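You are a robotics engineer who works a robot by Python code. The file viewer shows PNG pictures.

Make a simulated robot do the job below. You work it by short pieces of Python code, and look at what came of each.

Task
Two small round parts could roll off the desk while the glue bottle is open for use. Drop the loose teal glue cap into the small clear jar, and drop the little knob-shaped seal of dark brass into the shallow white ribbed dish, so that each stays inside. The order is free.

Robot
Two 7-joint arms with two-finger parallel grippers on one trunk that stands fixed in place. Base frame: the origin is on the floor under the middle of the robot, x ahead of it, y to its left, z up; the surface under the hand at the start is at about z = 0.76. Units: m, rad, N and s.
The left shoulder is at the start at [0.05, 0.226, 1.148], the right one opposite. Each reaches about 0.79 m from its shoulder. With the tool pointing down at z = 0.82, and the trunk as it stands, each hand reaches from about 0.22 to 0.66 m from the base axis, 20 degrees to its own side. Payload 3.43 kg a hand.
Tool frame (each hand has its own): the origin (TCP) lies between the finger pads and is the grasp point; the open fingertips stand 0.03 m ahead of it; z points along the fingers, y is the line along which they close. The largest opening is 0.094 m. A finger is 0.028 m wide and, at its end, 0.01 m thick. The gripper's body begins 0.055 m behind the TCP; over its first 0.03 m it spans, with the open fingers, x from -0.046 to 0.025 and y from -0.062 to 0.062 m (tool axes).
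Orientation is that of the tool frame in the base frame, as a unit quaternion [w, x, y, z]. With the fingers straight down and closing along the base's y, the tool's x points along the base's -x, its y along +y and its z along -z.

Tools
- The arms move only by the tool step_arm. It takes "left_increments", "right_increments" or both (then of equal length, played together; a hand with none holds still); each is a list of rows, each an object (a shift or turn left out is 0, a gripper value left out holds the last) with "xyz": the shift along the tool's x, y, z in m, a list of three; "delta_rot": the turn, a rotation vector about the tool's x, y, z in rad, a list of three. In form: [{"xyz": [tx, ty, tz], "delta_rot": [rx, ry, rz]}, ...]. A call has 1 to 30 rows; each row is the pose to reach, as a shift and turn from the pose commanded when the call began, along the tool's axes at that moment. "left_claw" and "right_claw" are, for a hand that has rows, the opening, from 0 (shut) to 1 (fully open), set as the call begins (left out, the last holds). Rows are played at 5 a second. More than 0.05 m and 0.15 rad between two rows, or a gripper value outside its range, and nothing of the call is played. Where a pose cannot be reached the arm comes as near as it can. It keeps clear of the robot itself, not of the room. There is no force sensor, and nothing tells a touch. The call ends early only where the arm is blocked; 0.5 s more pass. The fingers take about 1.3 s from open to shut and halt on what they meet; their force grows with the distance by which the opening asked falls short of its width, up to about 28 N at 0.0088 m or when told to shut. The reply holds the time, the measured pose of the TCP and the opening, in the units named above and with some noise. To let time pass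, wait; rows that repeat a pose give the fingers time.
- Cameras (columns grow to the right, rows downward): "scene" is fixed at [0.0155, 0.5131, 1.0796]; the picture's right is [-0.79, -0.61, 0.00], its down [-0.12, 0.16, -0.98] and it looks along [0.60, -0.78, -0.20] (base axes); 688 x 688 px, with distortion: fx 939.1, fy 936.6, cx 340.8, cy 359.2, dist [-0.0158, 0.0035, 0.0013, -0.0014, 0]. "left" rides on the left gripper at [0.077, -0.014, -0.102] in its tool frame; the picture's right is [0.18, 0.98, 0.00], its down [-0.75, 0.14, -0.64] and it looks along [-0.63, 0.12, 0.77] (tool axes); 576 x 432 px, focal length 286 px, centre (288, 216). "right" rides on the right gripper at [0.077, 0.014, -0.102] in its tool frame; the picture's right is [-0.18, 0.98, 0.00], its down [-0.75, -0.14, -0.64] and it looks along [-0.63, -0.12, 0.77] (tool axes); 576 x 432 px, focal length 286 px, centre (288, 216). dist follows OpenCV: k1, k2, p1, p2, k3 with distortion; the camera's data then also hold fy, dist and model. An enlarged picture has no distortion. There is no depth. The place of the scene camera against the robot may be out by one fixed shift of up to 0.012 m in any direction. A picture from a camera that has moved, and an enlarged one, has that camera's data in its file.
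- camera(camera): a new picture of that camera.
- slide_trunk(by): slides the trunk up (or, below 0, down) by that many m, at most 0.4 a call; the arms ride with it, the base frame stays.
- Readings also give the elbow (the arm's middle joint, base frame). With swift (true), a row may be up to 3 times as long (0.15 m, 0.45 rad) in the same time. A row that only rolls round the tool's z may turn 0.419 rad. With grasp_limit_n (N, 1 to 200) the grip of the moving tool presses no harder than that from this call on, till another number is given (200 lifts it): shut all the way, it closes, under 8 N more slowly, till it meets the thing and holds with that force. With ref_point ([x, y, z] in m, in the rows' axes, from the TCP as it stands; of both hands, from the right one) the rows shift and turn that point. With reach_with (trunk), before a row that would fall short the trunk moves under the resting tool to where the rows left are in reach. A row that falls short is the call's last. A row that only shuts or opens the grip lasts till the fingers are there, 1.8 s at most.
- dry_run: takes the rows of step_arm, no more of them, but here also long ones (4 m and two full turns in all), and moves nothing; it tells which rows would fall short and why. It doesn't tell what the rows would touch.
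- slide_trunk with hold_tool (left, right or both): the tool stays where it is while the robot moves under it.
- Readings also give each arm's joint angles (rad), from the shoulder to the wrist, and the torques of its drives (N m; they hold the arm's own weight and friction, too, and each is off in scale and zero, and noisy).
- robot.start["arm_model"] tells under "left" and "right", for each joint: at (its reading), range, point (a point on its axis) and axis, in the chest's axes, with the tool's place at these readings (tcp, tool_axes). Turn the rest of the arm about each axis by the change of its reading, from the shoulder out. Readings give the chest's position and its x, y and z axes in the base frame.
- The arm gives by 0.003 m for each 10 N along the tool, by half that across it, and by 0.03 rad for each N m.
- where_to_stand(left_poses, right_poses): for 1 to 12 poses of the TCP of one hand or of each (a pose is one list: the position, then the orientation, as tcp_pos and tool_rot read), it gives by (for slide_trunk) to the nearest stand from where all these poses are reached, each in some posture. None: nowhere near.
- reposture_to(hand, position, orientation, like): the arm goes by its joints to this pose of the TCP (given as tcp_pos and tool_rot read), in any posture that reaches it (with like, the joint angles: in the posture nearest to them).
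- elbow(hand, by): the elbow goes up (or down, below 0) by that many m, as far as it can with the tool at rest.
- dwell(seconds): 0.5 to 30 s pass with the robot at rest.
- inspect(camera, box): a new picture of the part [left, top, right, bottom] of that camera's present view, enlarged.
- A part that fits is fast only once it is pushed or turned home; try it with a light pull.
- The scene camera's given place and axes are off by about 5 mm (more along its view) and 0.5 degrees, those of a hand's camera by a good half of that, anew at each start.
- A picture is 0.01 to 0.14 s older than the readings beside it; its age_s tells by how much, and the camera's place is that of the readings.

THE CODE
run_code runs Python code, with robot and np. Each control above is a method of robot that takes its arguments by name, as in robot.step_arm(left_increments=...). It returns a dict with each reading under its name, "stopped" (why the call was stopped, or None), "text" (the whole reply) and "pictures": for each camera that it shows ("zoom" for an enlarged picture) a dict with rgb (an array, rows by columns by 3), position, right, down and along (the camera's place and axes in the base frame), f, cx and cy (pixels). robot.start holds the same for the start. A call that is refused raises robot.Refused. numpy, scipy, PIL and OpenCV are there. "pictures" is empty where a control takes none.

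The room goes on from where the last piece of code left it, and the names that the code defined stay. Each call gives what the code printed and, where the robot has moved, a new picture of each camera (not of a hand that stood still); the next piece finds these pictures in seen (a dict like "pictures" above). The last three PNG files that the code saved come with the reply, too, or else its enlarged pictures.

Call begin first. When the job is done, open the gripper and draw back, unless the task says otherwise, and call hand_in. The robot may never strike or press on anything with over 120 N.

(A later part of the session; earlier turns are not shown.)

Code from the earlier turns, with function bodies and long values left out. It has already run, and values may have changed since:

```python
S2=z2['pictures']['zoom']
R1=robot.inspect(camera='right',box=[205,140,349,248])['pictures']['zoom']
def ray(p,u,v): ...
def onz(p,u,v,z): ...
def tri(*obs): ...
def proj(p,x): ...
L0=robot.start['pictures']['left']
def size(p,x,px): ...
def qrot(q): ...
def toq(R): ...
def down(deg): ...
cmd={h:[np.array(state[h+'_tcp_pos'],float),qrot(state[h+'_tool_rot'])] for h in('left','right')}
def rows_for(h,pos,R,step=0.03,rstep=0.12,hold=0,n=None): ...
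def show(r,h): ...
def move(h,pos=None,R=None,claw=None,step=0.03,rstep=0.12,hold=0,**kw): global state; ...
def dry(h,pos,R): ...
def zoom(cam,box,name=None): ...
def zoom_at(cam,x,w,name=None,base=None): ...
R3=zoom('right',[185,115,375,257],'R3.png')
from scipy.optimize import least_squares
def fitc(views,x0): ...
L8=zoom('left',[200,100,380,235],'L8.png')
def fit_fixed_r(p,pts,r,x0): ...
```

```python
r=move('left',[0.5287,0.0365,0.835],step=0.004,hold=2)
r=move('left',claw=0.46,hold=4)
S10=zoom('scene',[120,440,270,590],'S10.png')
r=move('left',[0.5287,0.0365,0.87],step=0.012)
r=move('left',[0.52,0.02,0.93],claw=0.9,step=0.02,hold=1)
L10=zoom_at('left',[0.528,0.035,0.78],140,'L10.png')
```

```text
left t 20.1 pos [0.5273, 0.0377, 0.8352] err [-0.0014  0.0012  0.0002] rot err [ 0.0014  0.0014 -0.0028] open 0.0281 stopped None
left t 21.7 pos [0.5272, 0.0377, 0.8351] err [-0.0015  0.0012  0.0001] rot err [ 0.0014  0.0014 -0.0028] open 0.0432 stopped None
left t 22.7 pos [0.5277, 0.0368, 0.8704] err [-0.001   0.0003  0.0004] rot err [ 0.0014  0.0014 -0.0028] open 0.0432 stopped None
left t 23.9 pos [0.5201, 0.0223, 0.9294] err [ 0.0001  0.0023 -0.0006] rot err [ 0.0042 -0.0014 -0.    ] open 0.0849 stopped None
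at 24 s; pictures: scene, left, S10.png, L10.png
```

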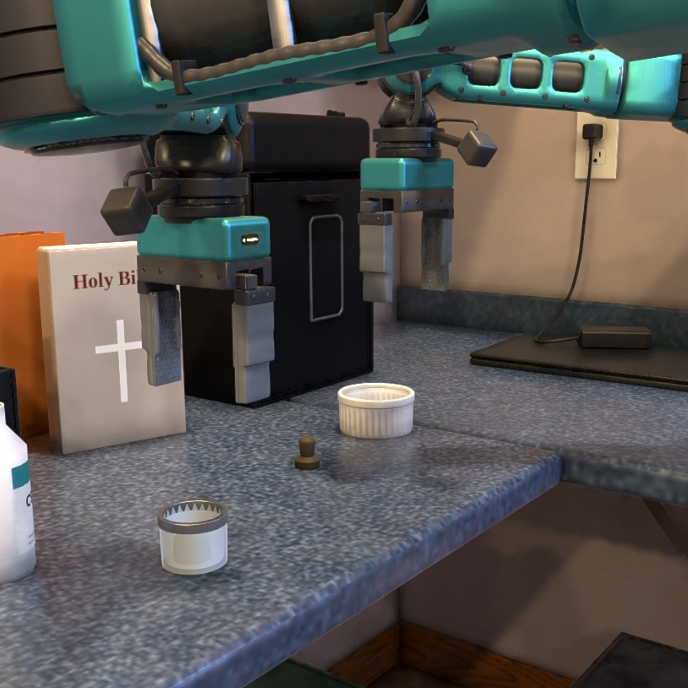

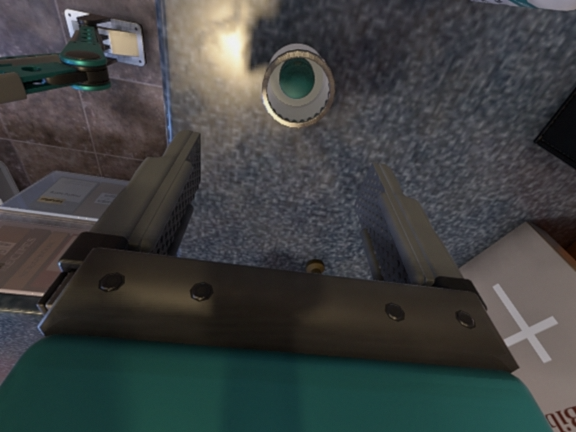

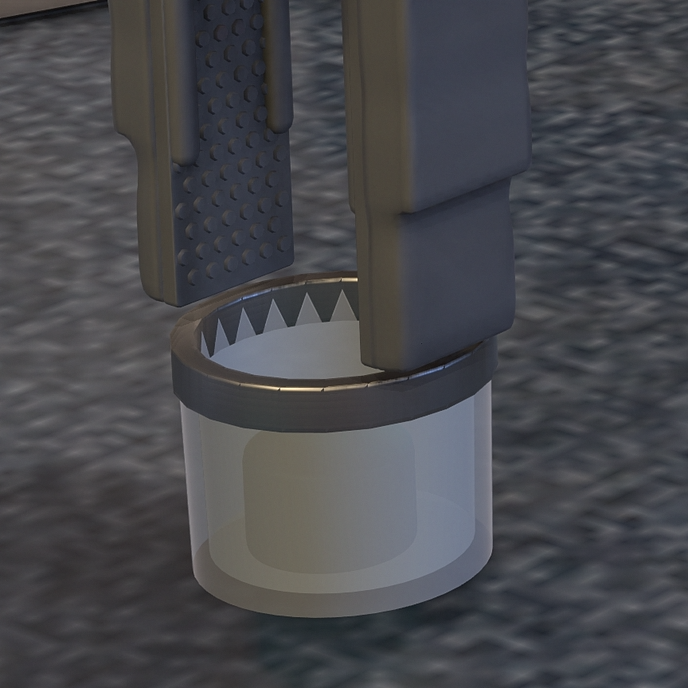

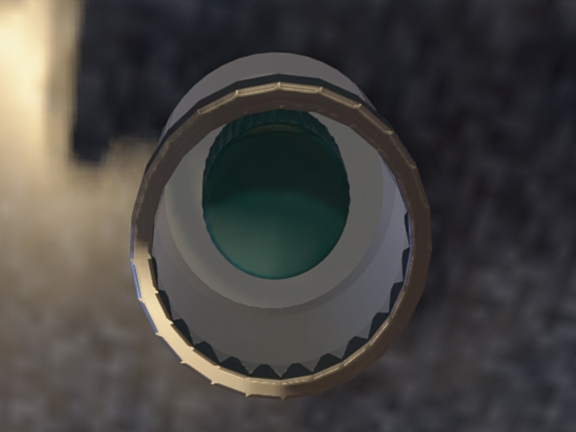

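```python
r=move('left',[0.50,0.04,1.0])
r=move('left',[0.40,0.16,1.085],down(0),claw=1.0)
for yaw in(-30,-45,-60):
    print(yaw); dry('right',[0.603,-0.203,0.795],down(yaw)); dry('right',[0.625,-0.355,0.80],down(yaw))
r=move('right',[0.59,-0.215,0.92],down(-40),claw=0.6,hold=1)
R4=zoom_at('right',[0.603,-0.203,0.78],120,'R4.png')
print(r['text'])
```

```text
left t 25.0 pos [0.5004, 0.0399, 1.0] err [ 0.0004 -0.0001  0.    ] rot err [ 0.0014 -0.0014 -0.    ] open 0.0849 stopped None
left t 28.2 pos [0.3991, 0.1609, 1.0861] err [-0.0009  0.0009  0.0011] rot err [-0.004  0.002  0.004] open 0.0936 stopped None
-30
every row is in reach
right hand would fall short: row 6 (row 6: the arm is stretched; short by 0.017 m and 0.035 rad; the last pose is in reach with the trunk moved by -0.1 m; with reach_with the robot looks for a place from which the rows are in reach)
-45
every row is in reach
right hand would fall short: row 6 (row 6: the arm is stretched; short by 0.017 m and 0.052 rad; the last pose is in reach with the trunk moved by -0.1 m; with reach_with the robot looks for a place from which the rows are in reach)
-60
every row is in reach
right hand would fall short: row 8 (row 8: the arm is stretched; short by 0.018 m and 0.087 rad; the last pose is in reach with the trunk moved by -0.1 m; with reach_with the robot looks for a place from which the rows are in reach)
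right t 29.8 pos [0.5905, -0.2148, 0.9192] err [ 0.0005  0.0002 -0.0008] rot err [ 0.0014  0.0038 -0.0068] open 0.0559 stopped None
t: 29.8
left_tcp_pos: [0.3993, 0.1608, 1.0861]
left_tool_rot: [-0.001, 0.001, 1.0, 0.0]
left_opening: 0.0936
left_joint angles: [1.766, 0.757, -1.403, 1.92, 1.815, -1.799, 1.204]
left_joint torques: [9.89, -1.1, 5.87, -1.85, 0.16, 0.17, 0.09]
left_elbow: [0.279, 0.42, 1.2017]
right_tcp_pos: [0.5905, -0.2148, 0.9192]
right_tool_rot: [-0.002, 0.345, 0.938, 0.0]
right_opening: 0.0559
right_joint angles: [1.429, 0.473, -1.456, 1.007, -1.7, 1.548, -1.908]
right_joint torques: [13.85, 1.09, 6.74, -0.29, -0.26, 0.01, -0.07]
right_elbow: [0.3248, -0.3437, 1.1193]
right joints allow a turn about the tool's z of: [4.887, -1.047]
trunk travel left (down, up): [-0.184, 0.083]
chest position: [0.0005, -0.0003, 1.1557]
chest axes: [[1.0, -0.0001, -0.0003], [0.0001, 1.0, -0.0003], [0.0003, 0.0003, 1.0]]
at 30 s; pictures: scene, right, left, R4.png
```

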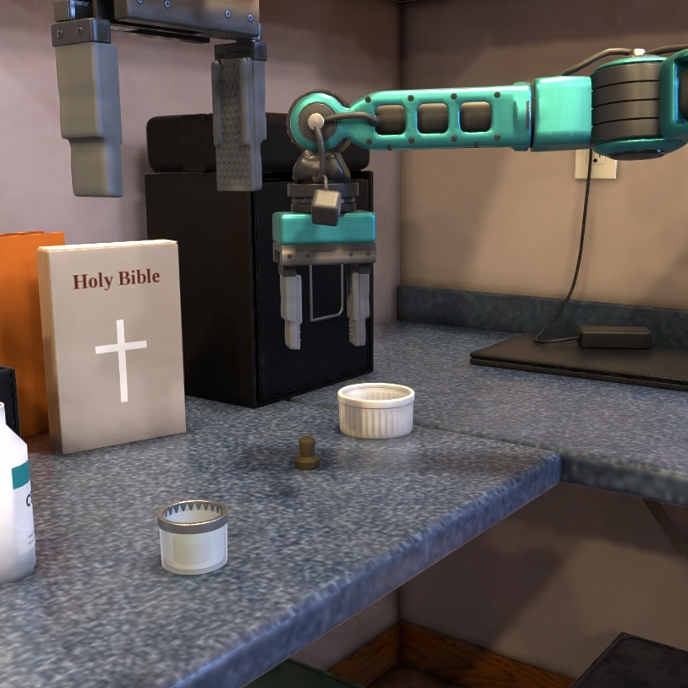

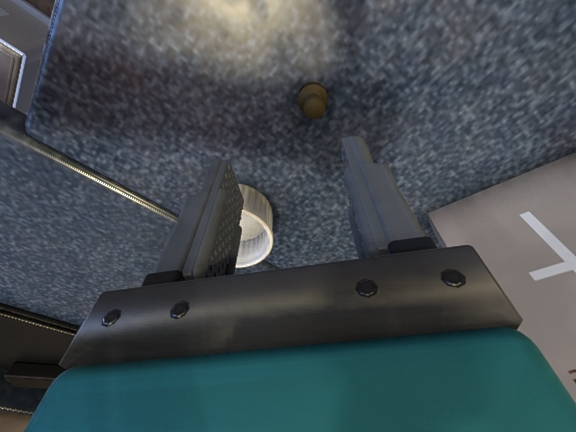

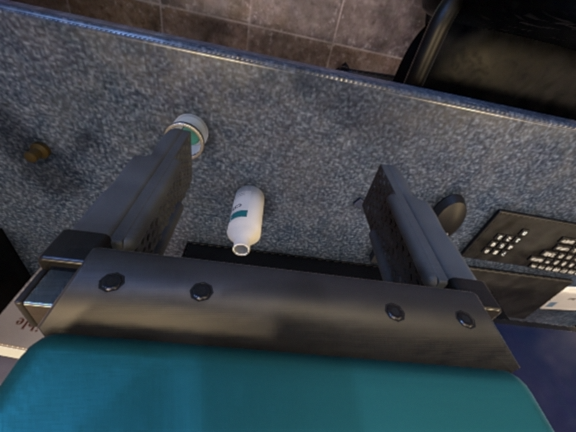

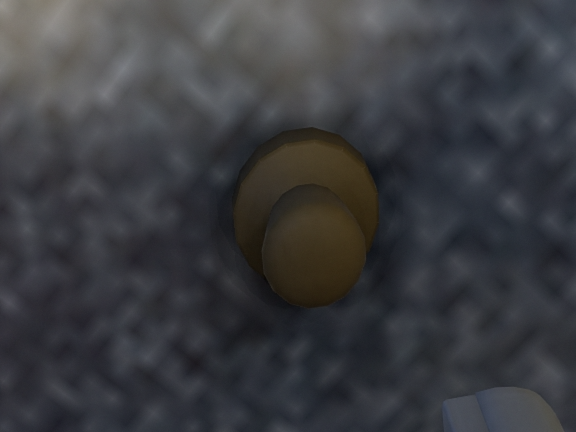

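```python
r=robot.slide_trunk(by=-0.10,hold_tool='right'); print(r['text']); state=r
for h in('left','right'): cmd[h]=[np.array(r[h+'_tcp_pos'],float),qrot(r[h+'_tool_rot'])]
dry('right',[0.625,-0.355,0.795],down(-40)); dry('right',[0.625,-0.355,0.87],down(-40))
print('seal base top',onz(R4,306,212,0.770),'knob',onz(R4,314,247,0.787))
print(tri((R1,481,150),(R3,511,126),(R4,314,247),(L0,60,165)))
r=move('right',[0.603,-0.204,0.85],down(-40),step=0.015,hold=1)
R5=zoom('right',[200,70,380,205],'R5.png')
S11=zoom('scene',[240,350,380,490],'S11.png')
```

```text
t: 32.0
left_tcp_pos: [0.3995, 0.1609, 0.9867]
left_tool_rot: [-0.001, 0.001, 1.0, -0.001]
left_opening: 0.0936
left_joint angles: [1.766, 0.759, -1.414, 1.922, 1.813, -1.791, 1.201]
left_joint torques: [9.46, -0.73, 5.37, -1.37, 0.02, 0.19, 0.07]
left_elbow: [0.2811, 0.4208, 1.1072]
right_tcp_pos: [0.5908, -0.2145, 0.9196]
right_tool_rot: [-0.001, 0.344, 0.939, 0.001]
right_opening: 0.0559
right_joint angles: [1.581, 0.468, -1.398, 1.005, -1.656, 1.726, -1.909]
right_joint torques: [13.71, 0.75, 6.49, -0.51, -0.26, -0.01, -0.03]
right_elbow: [0.3308, -0.346, 1.0671]
trunk travel left (down, up): [-0.084, 0.183]
chest position: [0.0003, -0.0003, 1.0576]
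chest axes: [[1.0, 0.0, 0.0], [0.0, 1.0, 0.0], [0.0, 0.0, 1.0]]
every row is in reach
every row is in reach
seal base top [ 0.6067 -0.2027  0.77  ] knob [ 0.6071 -0.2028  0.787 ]
(array([ 0.6037, -0.203 ,  0.7911]), array([0.0033, 0.0018, 0.0025, 0.0025]))
right t 33.5 pos [0.6037, -0.2021, 0.8515] err [0.0007 0.0019 0.0015] rot err [-0.0026 -0.0012  0.004 ] open 0.0559 stopped None
at 33 s; pictures: scene, right, left, R5.png, S11.png
```

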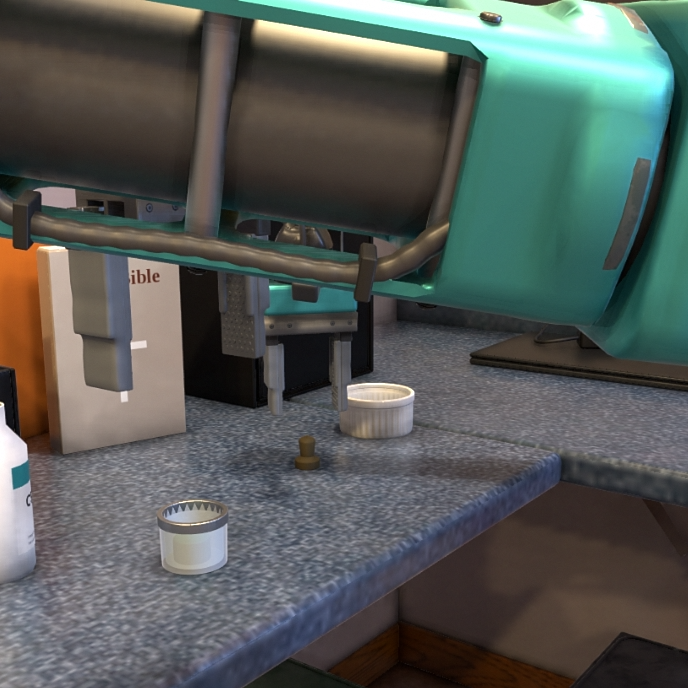

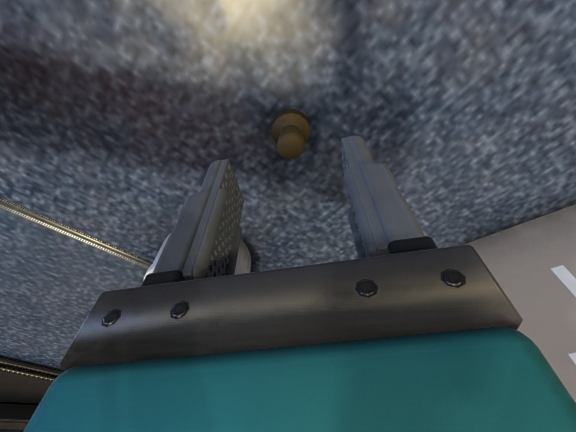

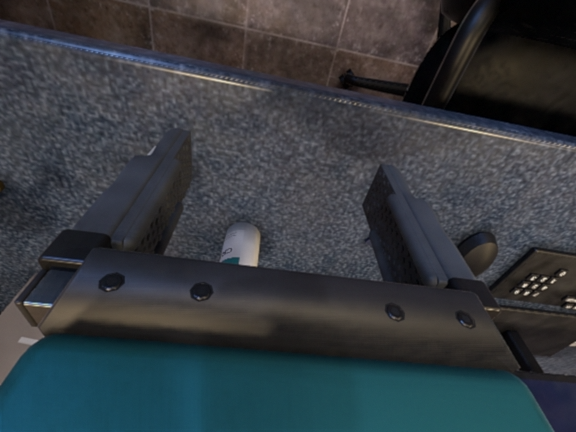

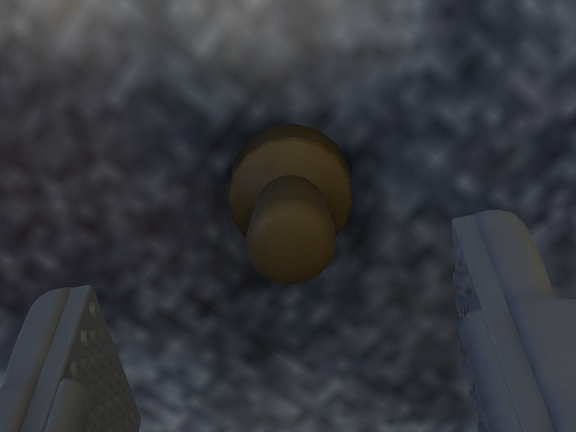

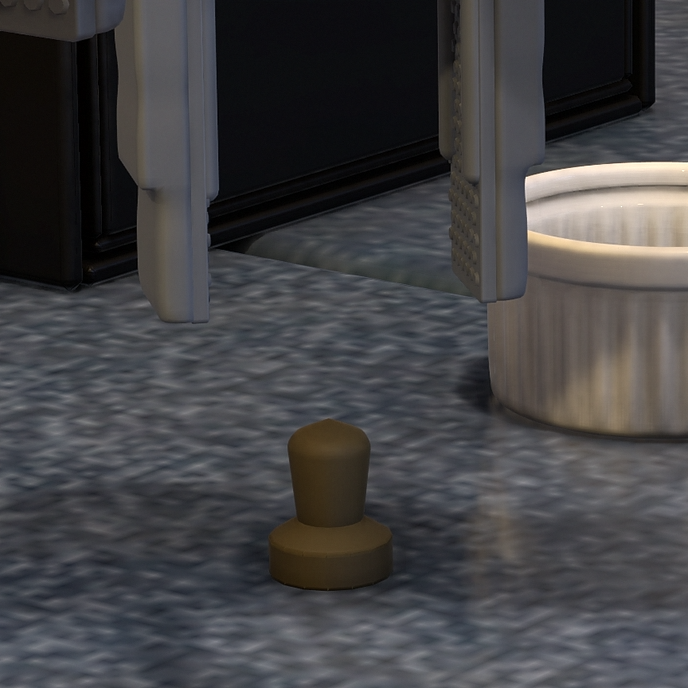

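```python
T=np.array(state['right_tcp_pos']);Rr=qrot(state['right_tool_rot']);w=state['right_opening']/2+0.0012
for sy in(-1,1):
  for sx in(1,-1):
    c=T+Rr.apply([sx*0.0135,sy*w,0.03]); print(sx,sy,'R5',proj(R5,c),'S11',proj(S11,c))
print('base top',onz(R5,290,197,0.769),'knob',onz(R5,291,238,0.787))
print('tri knob',tri((R1,481,150),(R3,511,126),(R4,314,247),(R5,291,238)))
print('S11 knob',proj(S11,[0.606,-0.203,0.787]),'seen (329,448)')
c1=onz(R5,91,286,T[2]-0.03);c2=onz(R5,452,220,T[2]-0.03)
print('tip mid seen in tool frame',Rr.inv().apply((c1+c2)/2-T),np.linalg.norm(c1-c2))
```

```text
1 -1 R5 [ 89.2733 272.9881] S11 [493.5433 372.9242]
-1 -1 R5 [137.685 407.76 ] S11 [465.5134 339.0013]
1 1 R5 [457.9423 208.8675] S11 [214.9289 390.3548]
-1 1 R5 [468.0962 356.8215] S11 [193.9753 355.5238]
base top [ 0.6061 -0.2035  0.769 ] knob [ 0.6065 -0.2038  0.787 ]
tri knob (array([ 0.6066, -0.2031,  0.7844]), array([0.0026, 0.0005, 0.0012, 0.0016]))
S11 knob [337.9678 520.0349] seen (329,448)
tip mid seen in tool frame [ 0.0116 -0.0008  0.03  ] 0.05775483980195364
at 33 s; pictures: none, as the robot has not moved
```

```python
r=move('right',[0.6055,-0.2025,0.82],claw=0.48,step=0.01)
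r=move('right',[0.6055,-0.2025,0.805],step=0.005,hold=2)
R6=zoom('right',[200,110,380,245],'R6.png')
S12=zoom('scene',[250,385,370,505],'S12.png')
```

```text
right t 34.7 pos [0.6064, -0.2032, 0.8202] err [ 0.0009 -0.0007  0.0002] rot err [-0.0026 -0.0012  0.004 ] open 0.0449 stopped None
right t 35.7 pos [0.6057, -0.2035, 0.8051] err [ 0.0002 -0.001   0.0001] rot err [-0.0026 -0.0012  0.004 ] open 0.0449 stopped None
at 36 s; pictures: scene, right, R6.png, S12.png
```

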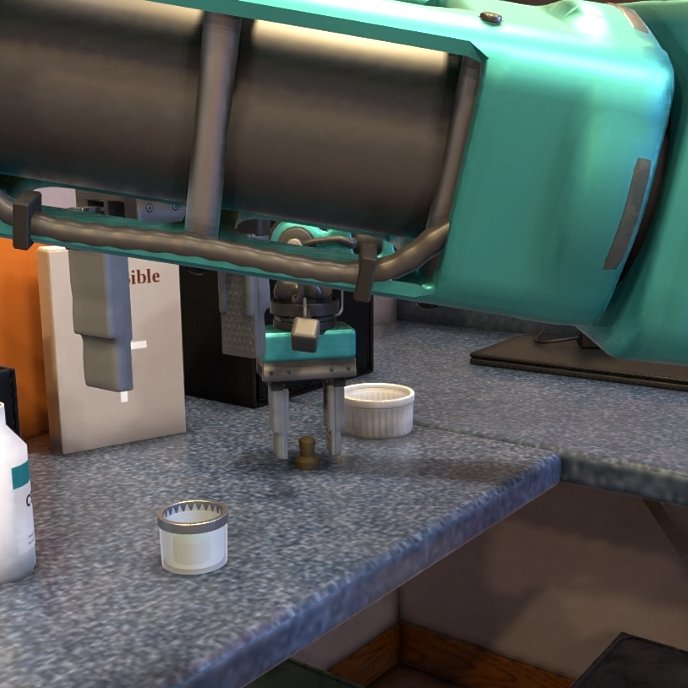

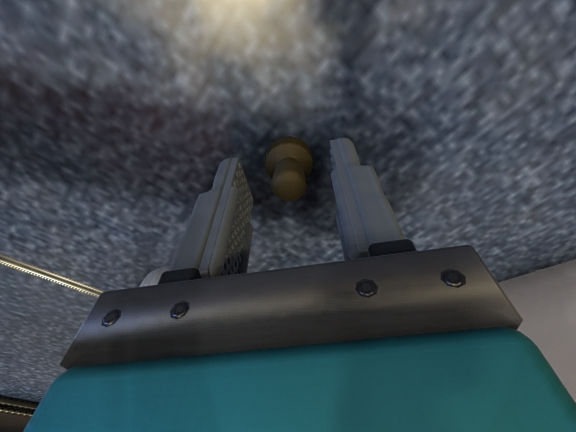

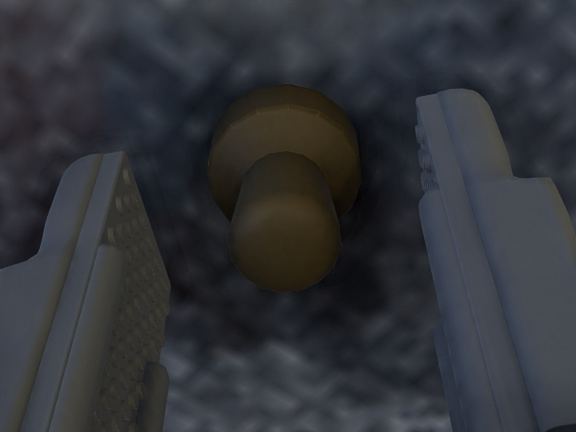

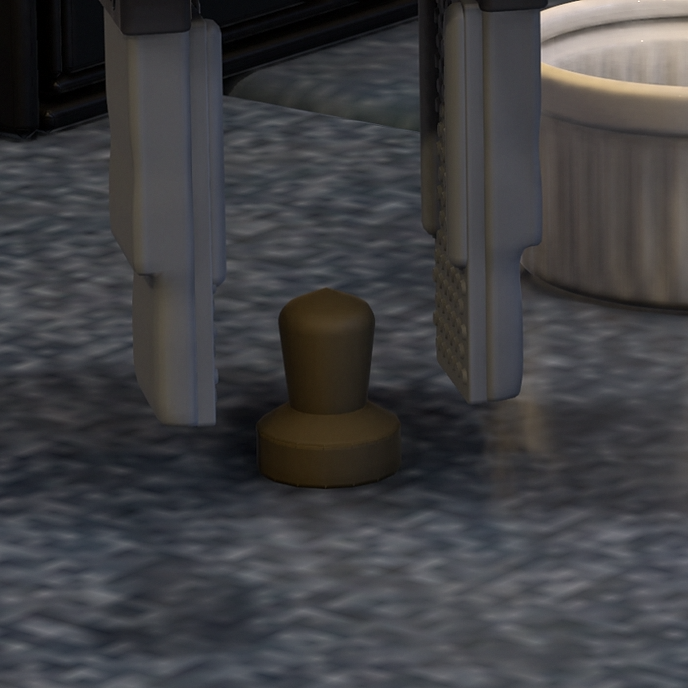

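```python
r=move('right',claw=0.0,hold=3,grasp_limit_n=14)
r=move('right',[0.6055,-0.2025,0.82],step=0.005,hold=1)
S13=zoom('scene',[250,385,370,505],'S13.png')
if r['right_opening']>0.01:
    r=move('right',[0.6055,-0.2025,0.88],step=0.015,hold=1)
R7=zoom('right',[200,110,380,245],'R7.png')
```

```text
right t 38.1 pos [0.606, -0.2029, 0.8048] err [ 0.0005 -0.0004 -0.0002] rot err [-0.0026 -0.0012  0.004 ] open 0.0154 stopped None
right t 39.1 pos [0.6062, -0.2025, 0.8202] err [0.0007 0.     0.0002] rot err [-0.0026 -0.0012  0.004 ] open 0.0154 stopped None
right t 40.4 pos [0.6079, -0.201, 0.8786] err [ 0.0024  0.0015 -0.0014] rot err [-0.0026 -0.0012  0.004 ] open 0.0154 stopped None
at 40 s; pictures: scene, right, S13.png, R7.png
```

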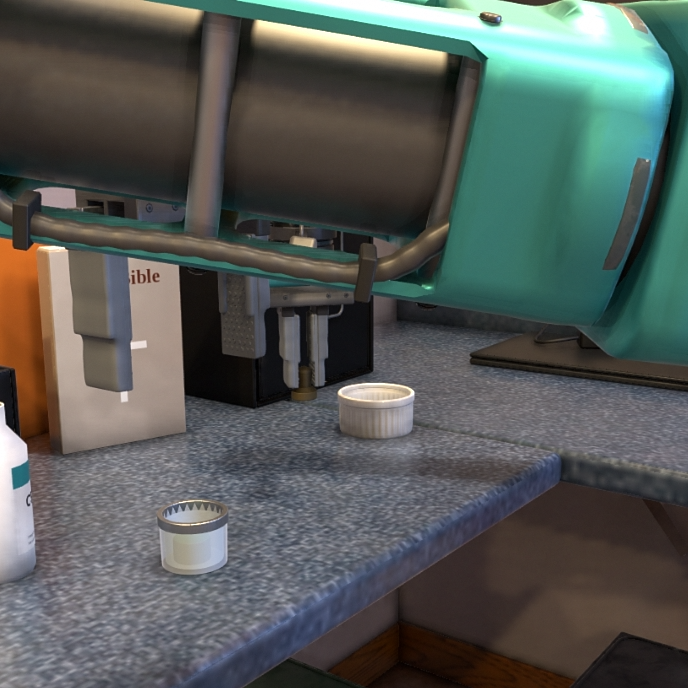

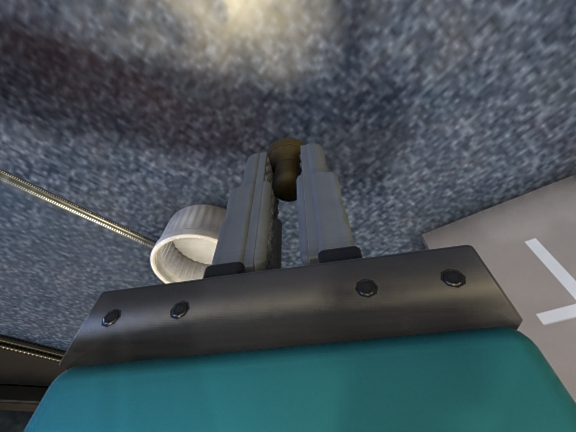

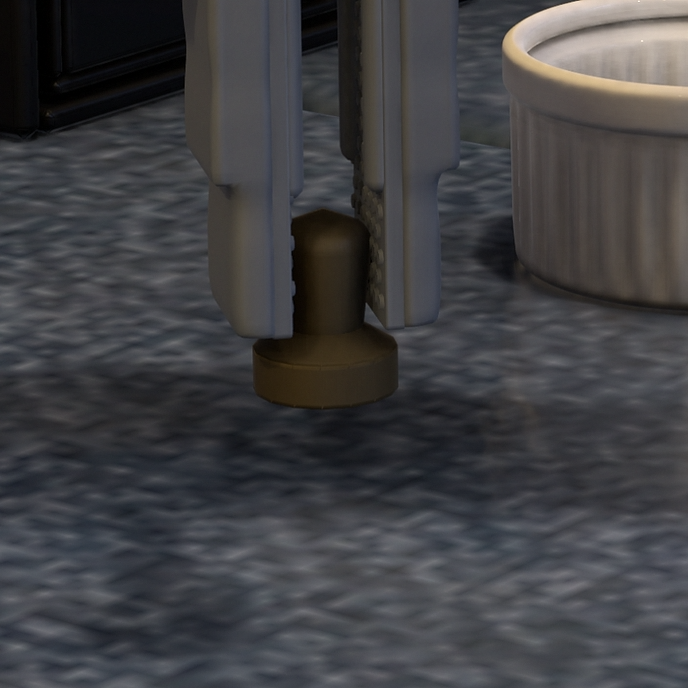

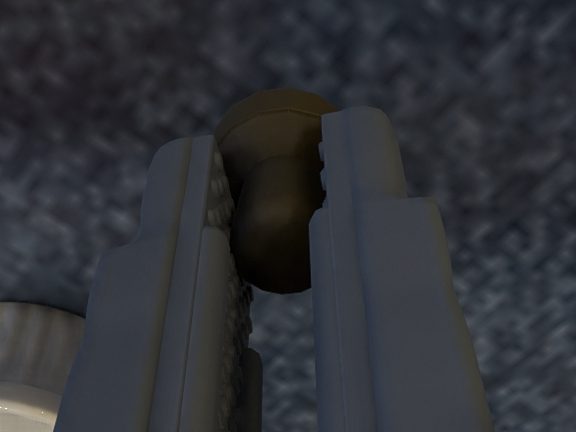

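```python
print('dish by scene',tri((S2,456+8,182+58),(R1,142,268)))
r=move('right',[0.626,-0.355,0.875],step=0.016,hold=1)
R8=zoom('right',[180,50,400,215],'R8.png')
S14=zoom('scene',[310,330,440,460],'S14.png')
```

```text
dish by scene (array([ 0.6246, -0.3541,  0.806 ]), array([0.001, 0.001]))
right t 42.7 pos [0.6266, -0.3539, 0.8744] err [ 0.0006  0.0011 -0.0006] rot err [-0.0026 -0.0012  0.0066] open 0.0154 stopped None
at 43 s; pictures: scene, right, R8.png, S14.png
```

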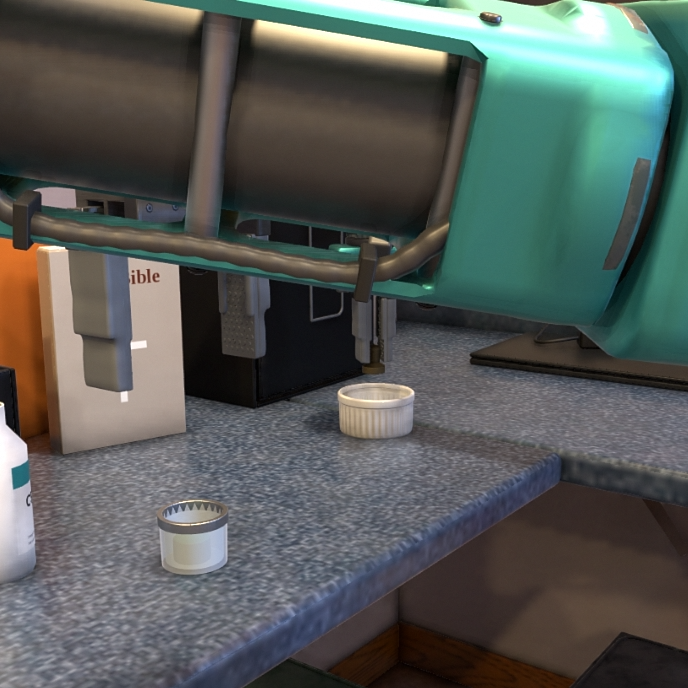

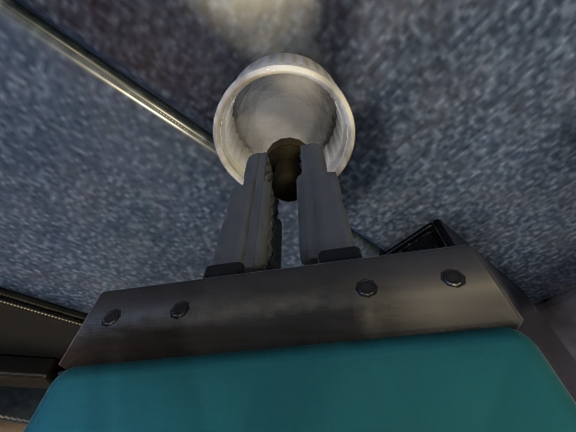

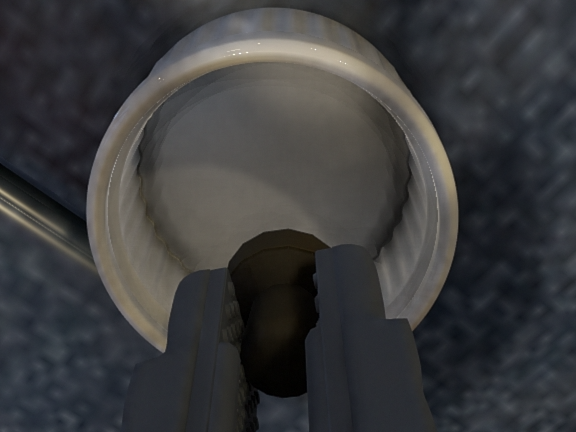

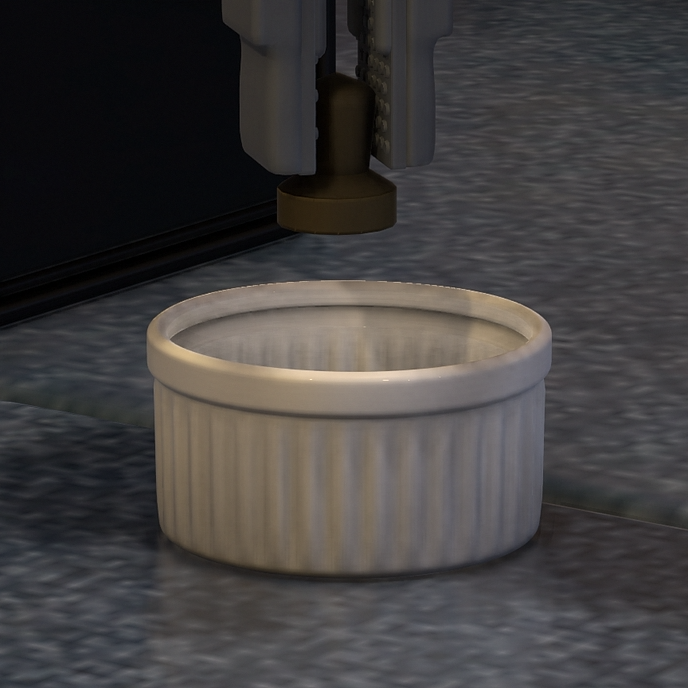

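```python
rim=fit_fixed_r(R8,[(87,215),(105,130),(150,77),(265,37),(390,75),(437,130),(459,215),(415,328),(163,352),(110,297)],0.0446,[.625,-.355,.806]);print('rim',rim)
fl=fitc([(R1,[(71,222),(85,256),(115,277),(160,287),(200,279),(228,256)]),(R3,[(84,268),(110,282),(140,286),(175,281),(205,266),(219,250)]),(R8,[(140,170),(146,205),(165,245),(190,268),(410,170),(404,215),(385,247)])],[.625,-.355,.768,.036]);print('floor',fl)
r=move('right',[0.6245,-0.3555,0.845],step=0.012)
r=move('right',[0.6245,-0.3555,0.824],step=0.007,hold=1)
R9=zoom('right',[160,70,420,265],'R9.png')
S15=zoom('scene',[310,330,440,460],'S15.png')
```

```text
rim [ 0.6254 -0.3567  0.8072]
floor (array([ 0.6242, -0.3546,  0.7748,  0.037 ]), np.float64(0.0019959592289873346))
right t 43.8 pos [0.6262, -0.3556, 0.8454] err [ 0.0017 -0.0001  0.0004] rot err [-0.0026 -0.0012  0.004 ] open 0.0154 stopped None
right t 45.1 pos [0.6245, -0.3564, 0.8233] err [ 0.     -0.0009 -0.0007] rot err [-0.0026 -0.0012  0.004 ] open 0.0154 stopped None
at 45 s; pictures: scene, right, R9.png, S15.png
```

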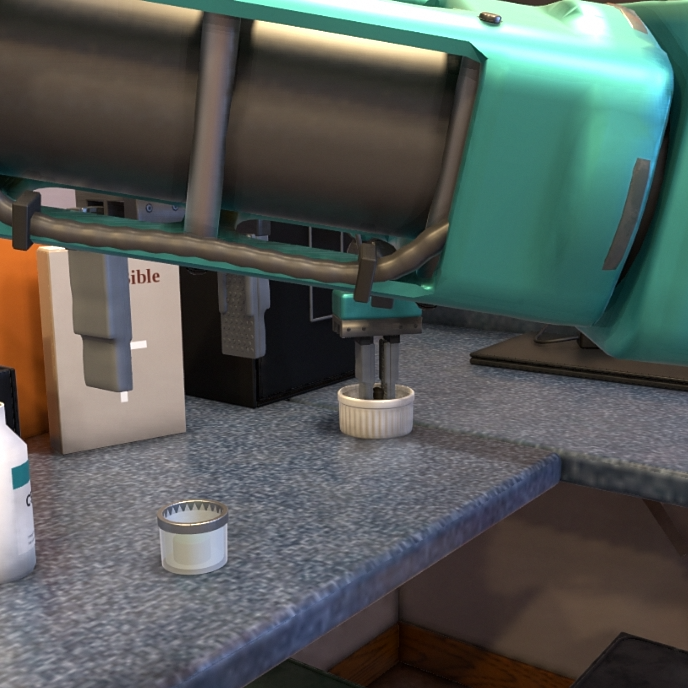

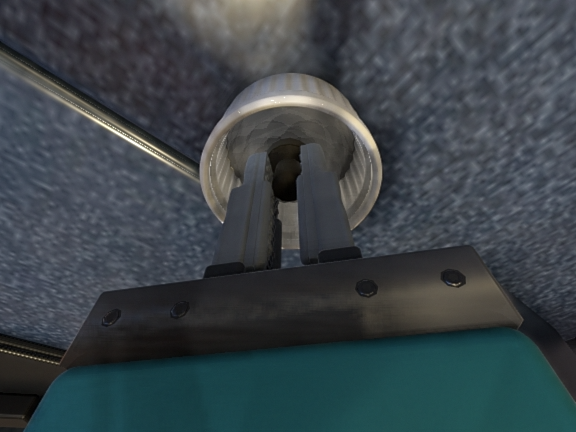

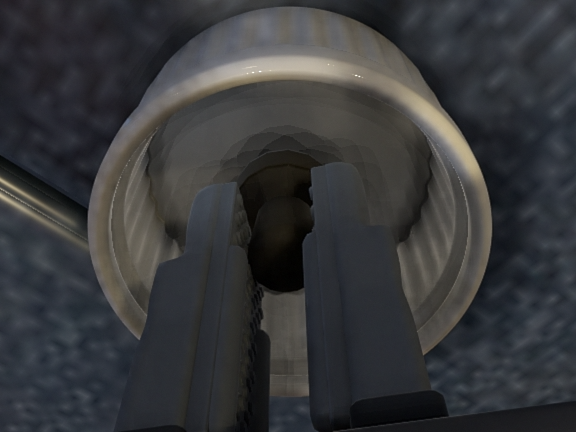

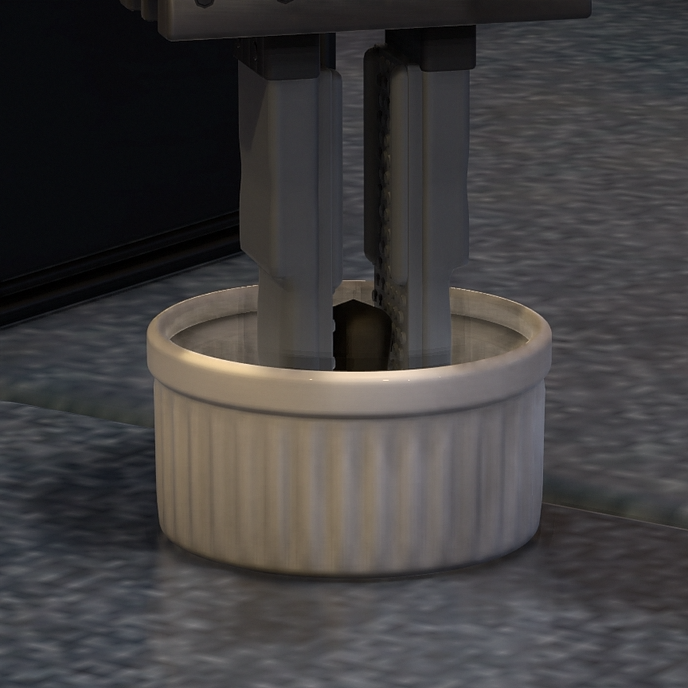

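```python
r=move('right',[0.6245,-0.3555,0.821],step=0.003,hold=1)
r=move('right',claw=0.33,hold=4)
r=move('right',[0.6245,-0.3555,0.86],step=0.01)
r=move('right',[0.6245,-0.3555,0.91],step=0.02,hold=1)
R10=zoom_at('right',[0.625,-0.355,0.785],190,'R10.png')
S16=zoom('scene',[310,330,440,460],'S16.png')
```

```text
right t 45.8 pos [0.6248, -0.357, 0.8207] err [ 0.0003 -0.0015 -0.0003] rot err [-0.0026 -0.0012  0.004 ] open 0.0154 stopped None
right t 47.1 pos [0.6247, -0.3565, 0.8208] err [ 0.0002 -0.001  -0.0002] rot err [-0.0026 -0.0012  0.004 ] open 0.0305 stopped None
right t 48.3 pos [0.6251, -0.3542, 0.8591] err [ 0.0006  0.0013 -0.0009] rot err [-0.0026 -0.0012  0.004 ] open 0.0305 stopped None
right t 49.3 pos [0.6264, -0.3537, 0.9082] err [ 0.0019  0.0018 -0.0018] rot err [-0.0026 -0.0012  0.004 ] open 0.0305 stopped None
at 49 s; pictures: scene, right, R10.png, S16.png
```

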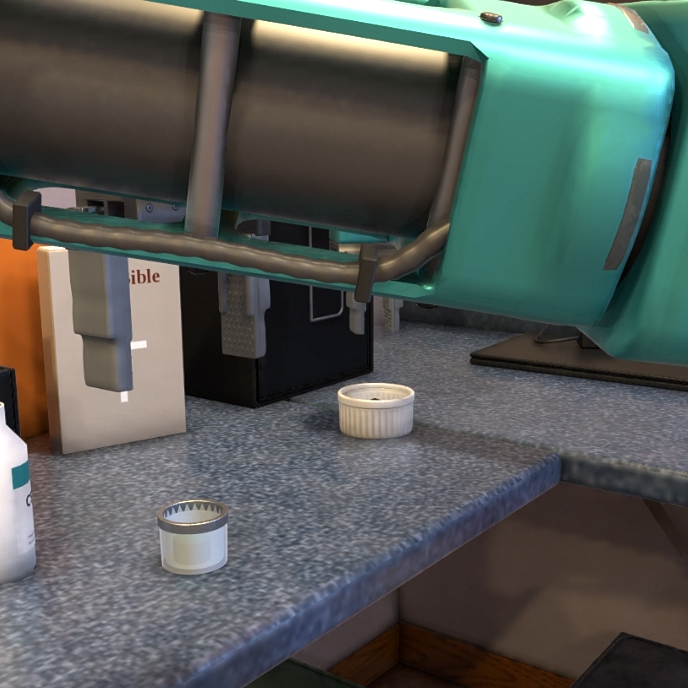

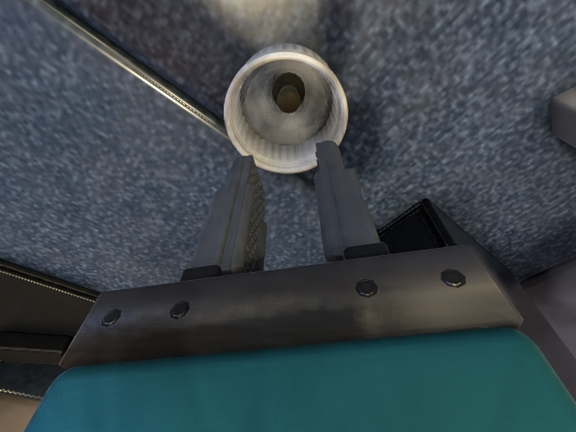

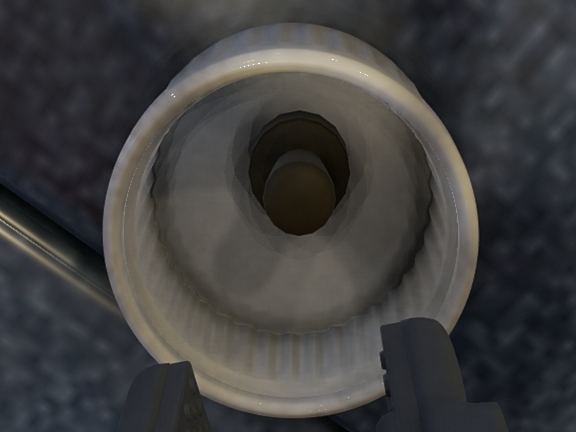

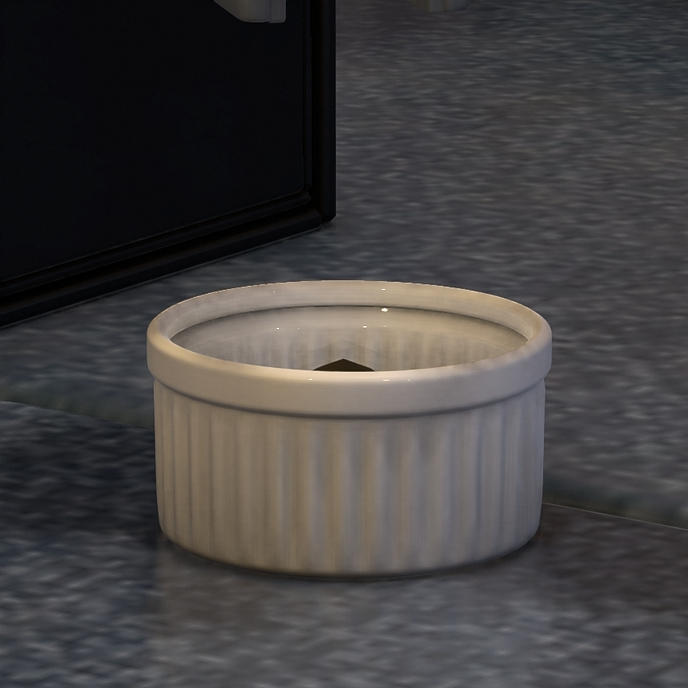

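```python
r=move('right',[0.52,-0.29,0.98],down(-25),claw=1.0)
r=robot.slide_trunk(by=0.09); state=r
for h in('left','right'): cmd[h]=[np.array(r[h+'_tcp_pos'],float),qrot(r[h+'_tool_rot'])]
r=move('right',[0.50,-0.32,1.08],down(-10))
r=move('left',[0.43,0.07,1.09],down(0))
r=robot.dwell(seconds=2); print(r['text'])
zoom_at('right',[0.625,-0.355,0.785],120,'Rend.png')
zoom_at('left',[0.528,0.035,0.785],100,'Lend.png');
```

```text
right t 50.7 pos [0.5187, -0.2879, 0.9825] err [-0.0013  0.0021  0.0025] rot err [-0.0072 -0.0046  0.007 ] open 0.0941 stopped None
right t 53.3 pos [0.4986, -0.3213, 1.0793] err [-0.0014 -0.0013 -0.0007] rot err [ 0.0058 -0.0025 -0.0037] open 0.0941 stopped None
left t 54.5 pos [0.4286, 0.0698, 1.0906] err [-0.0014 -0.0002  0.0006] rot err [ 0.008 -0.002  0.   ] open 0.0936 stopped None
t: 56.5
left_tcp_pos: [0.4287, 0.0696, 1.0903]
left_tool_rot: [0.001, 0.0, 1.0, 0.002]
left_opening: 0.0936
left_joint angles: [1.801, 0.433, -1.414, 1.663, 1.805, -1.803, 1.274]
left_joint torques: [11.29, -0.67, 5.87, -1.68, 0.09, 0.15, 0.13]
left_elbow: [0.3259, 0.3335, 1.2093]
right_tcp_pos: [0.5003, -0.3217, 1.0788]
right_tool_rot: [0.001, 0.091, 0.996, 0.002]
right_opening: 0.0941
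right_joint angles: [1.737, 0.902, -1.403, 1.435, -1.504, 1.873, -2.409]
right_joint torques: [11.05, -0.42, 7.62, -1.28, -0.21, 0.06, -0.11]
right_elbow: [0.2483, -0.4516, 1.1785]
trunk travel left (down, up): [-0.169, 0.097]
chest position: [-0.0002, -0.0005, 1.1416]
chest axes: [[1.0, 0.0, 0.0], [0.0, 1.0, 0.0], [0.0, 0.0, 1.0]]
at 56 s; pictures: scene, right, left, Rend.png, Lend.png
```

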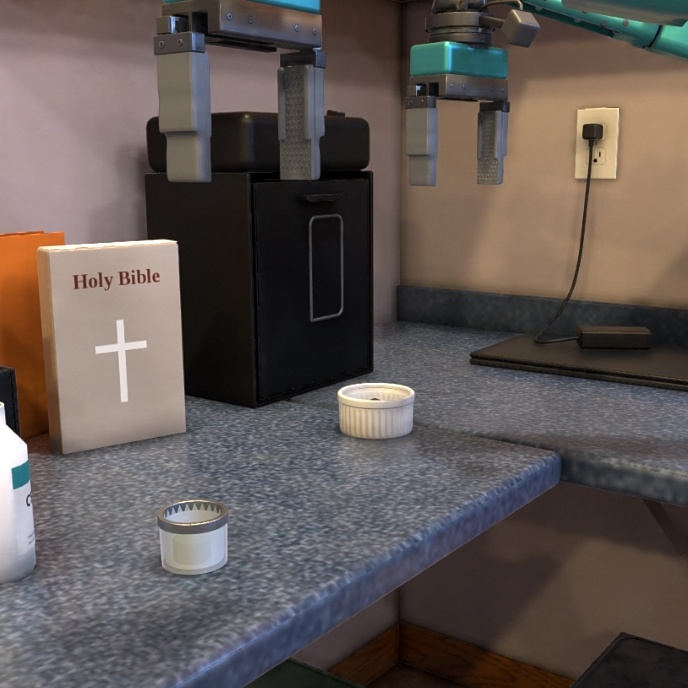

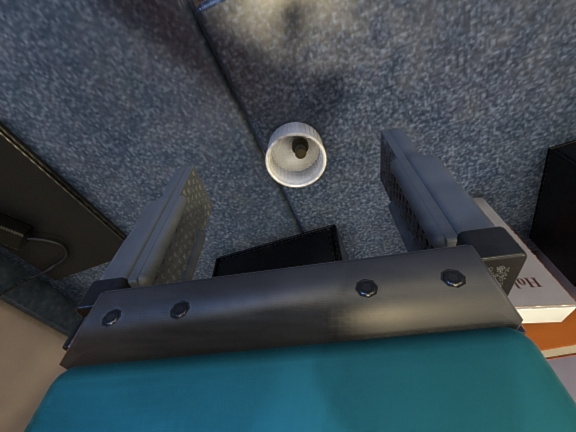

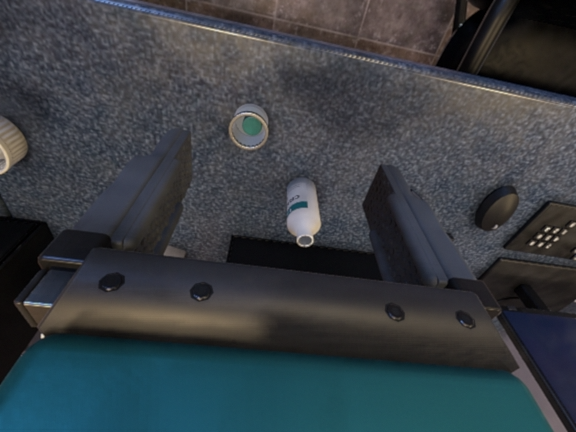

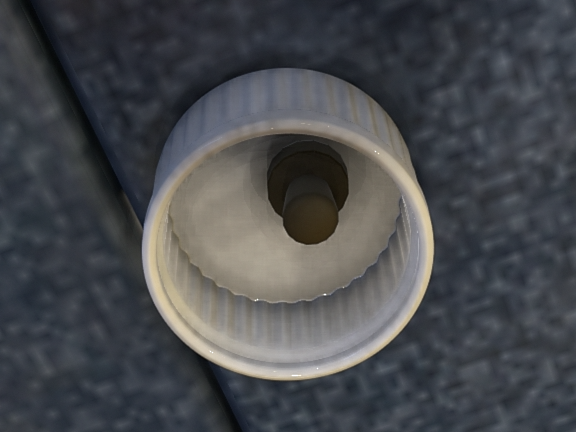

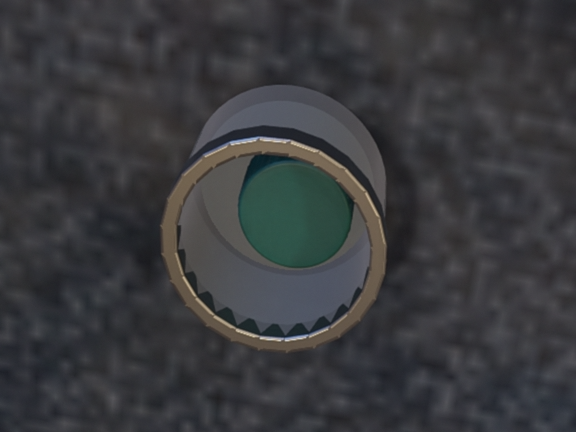

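Request:
hand_in()

```text
Handed in.
```

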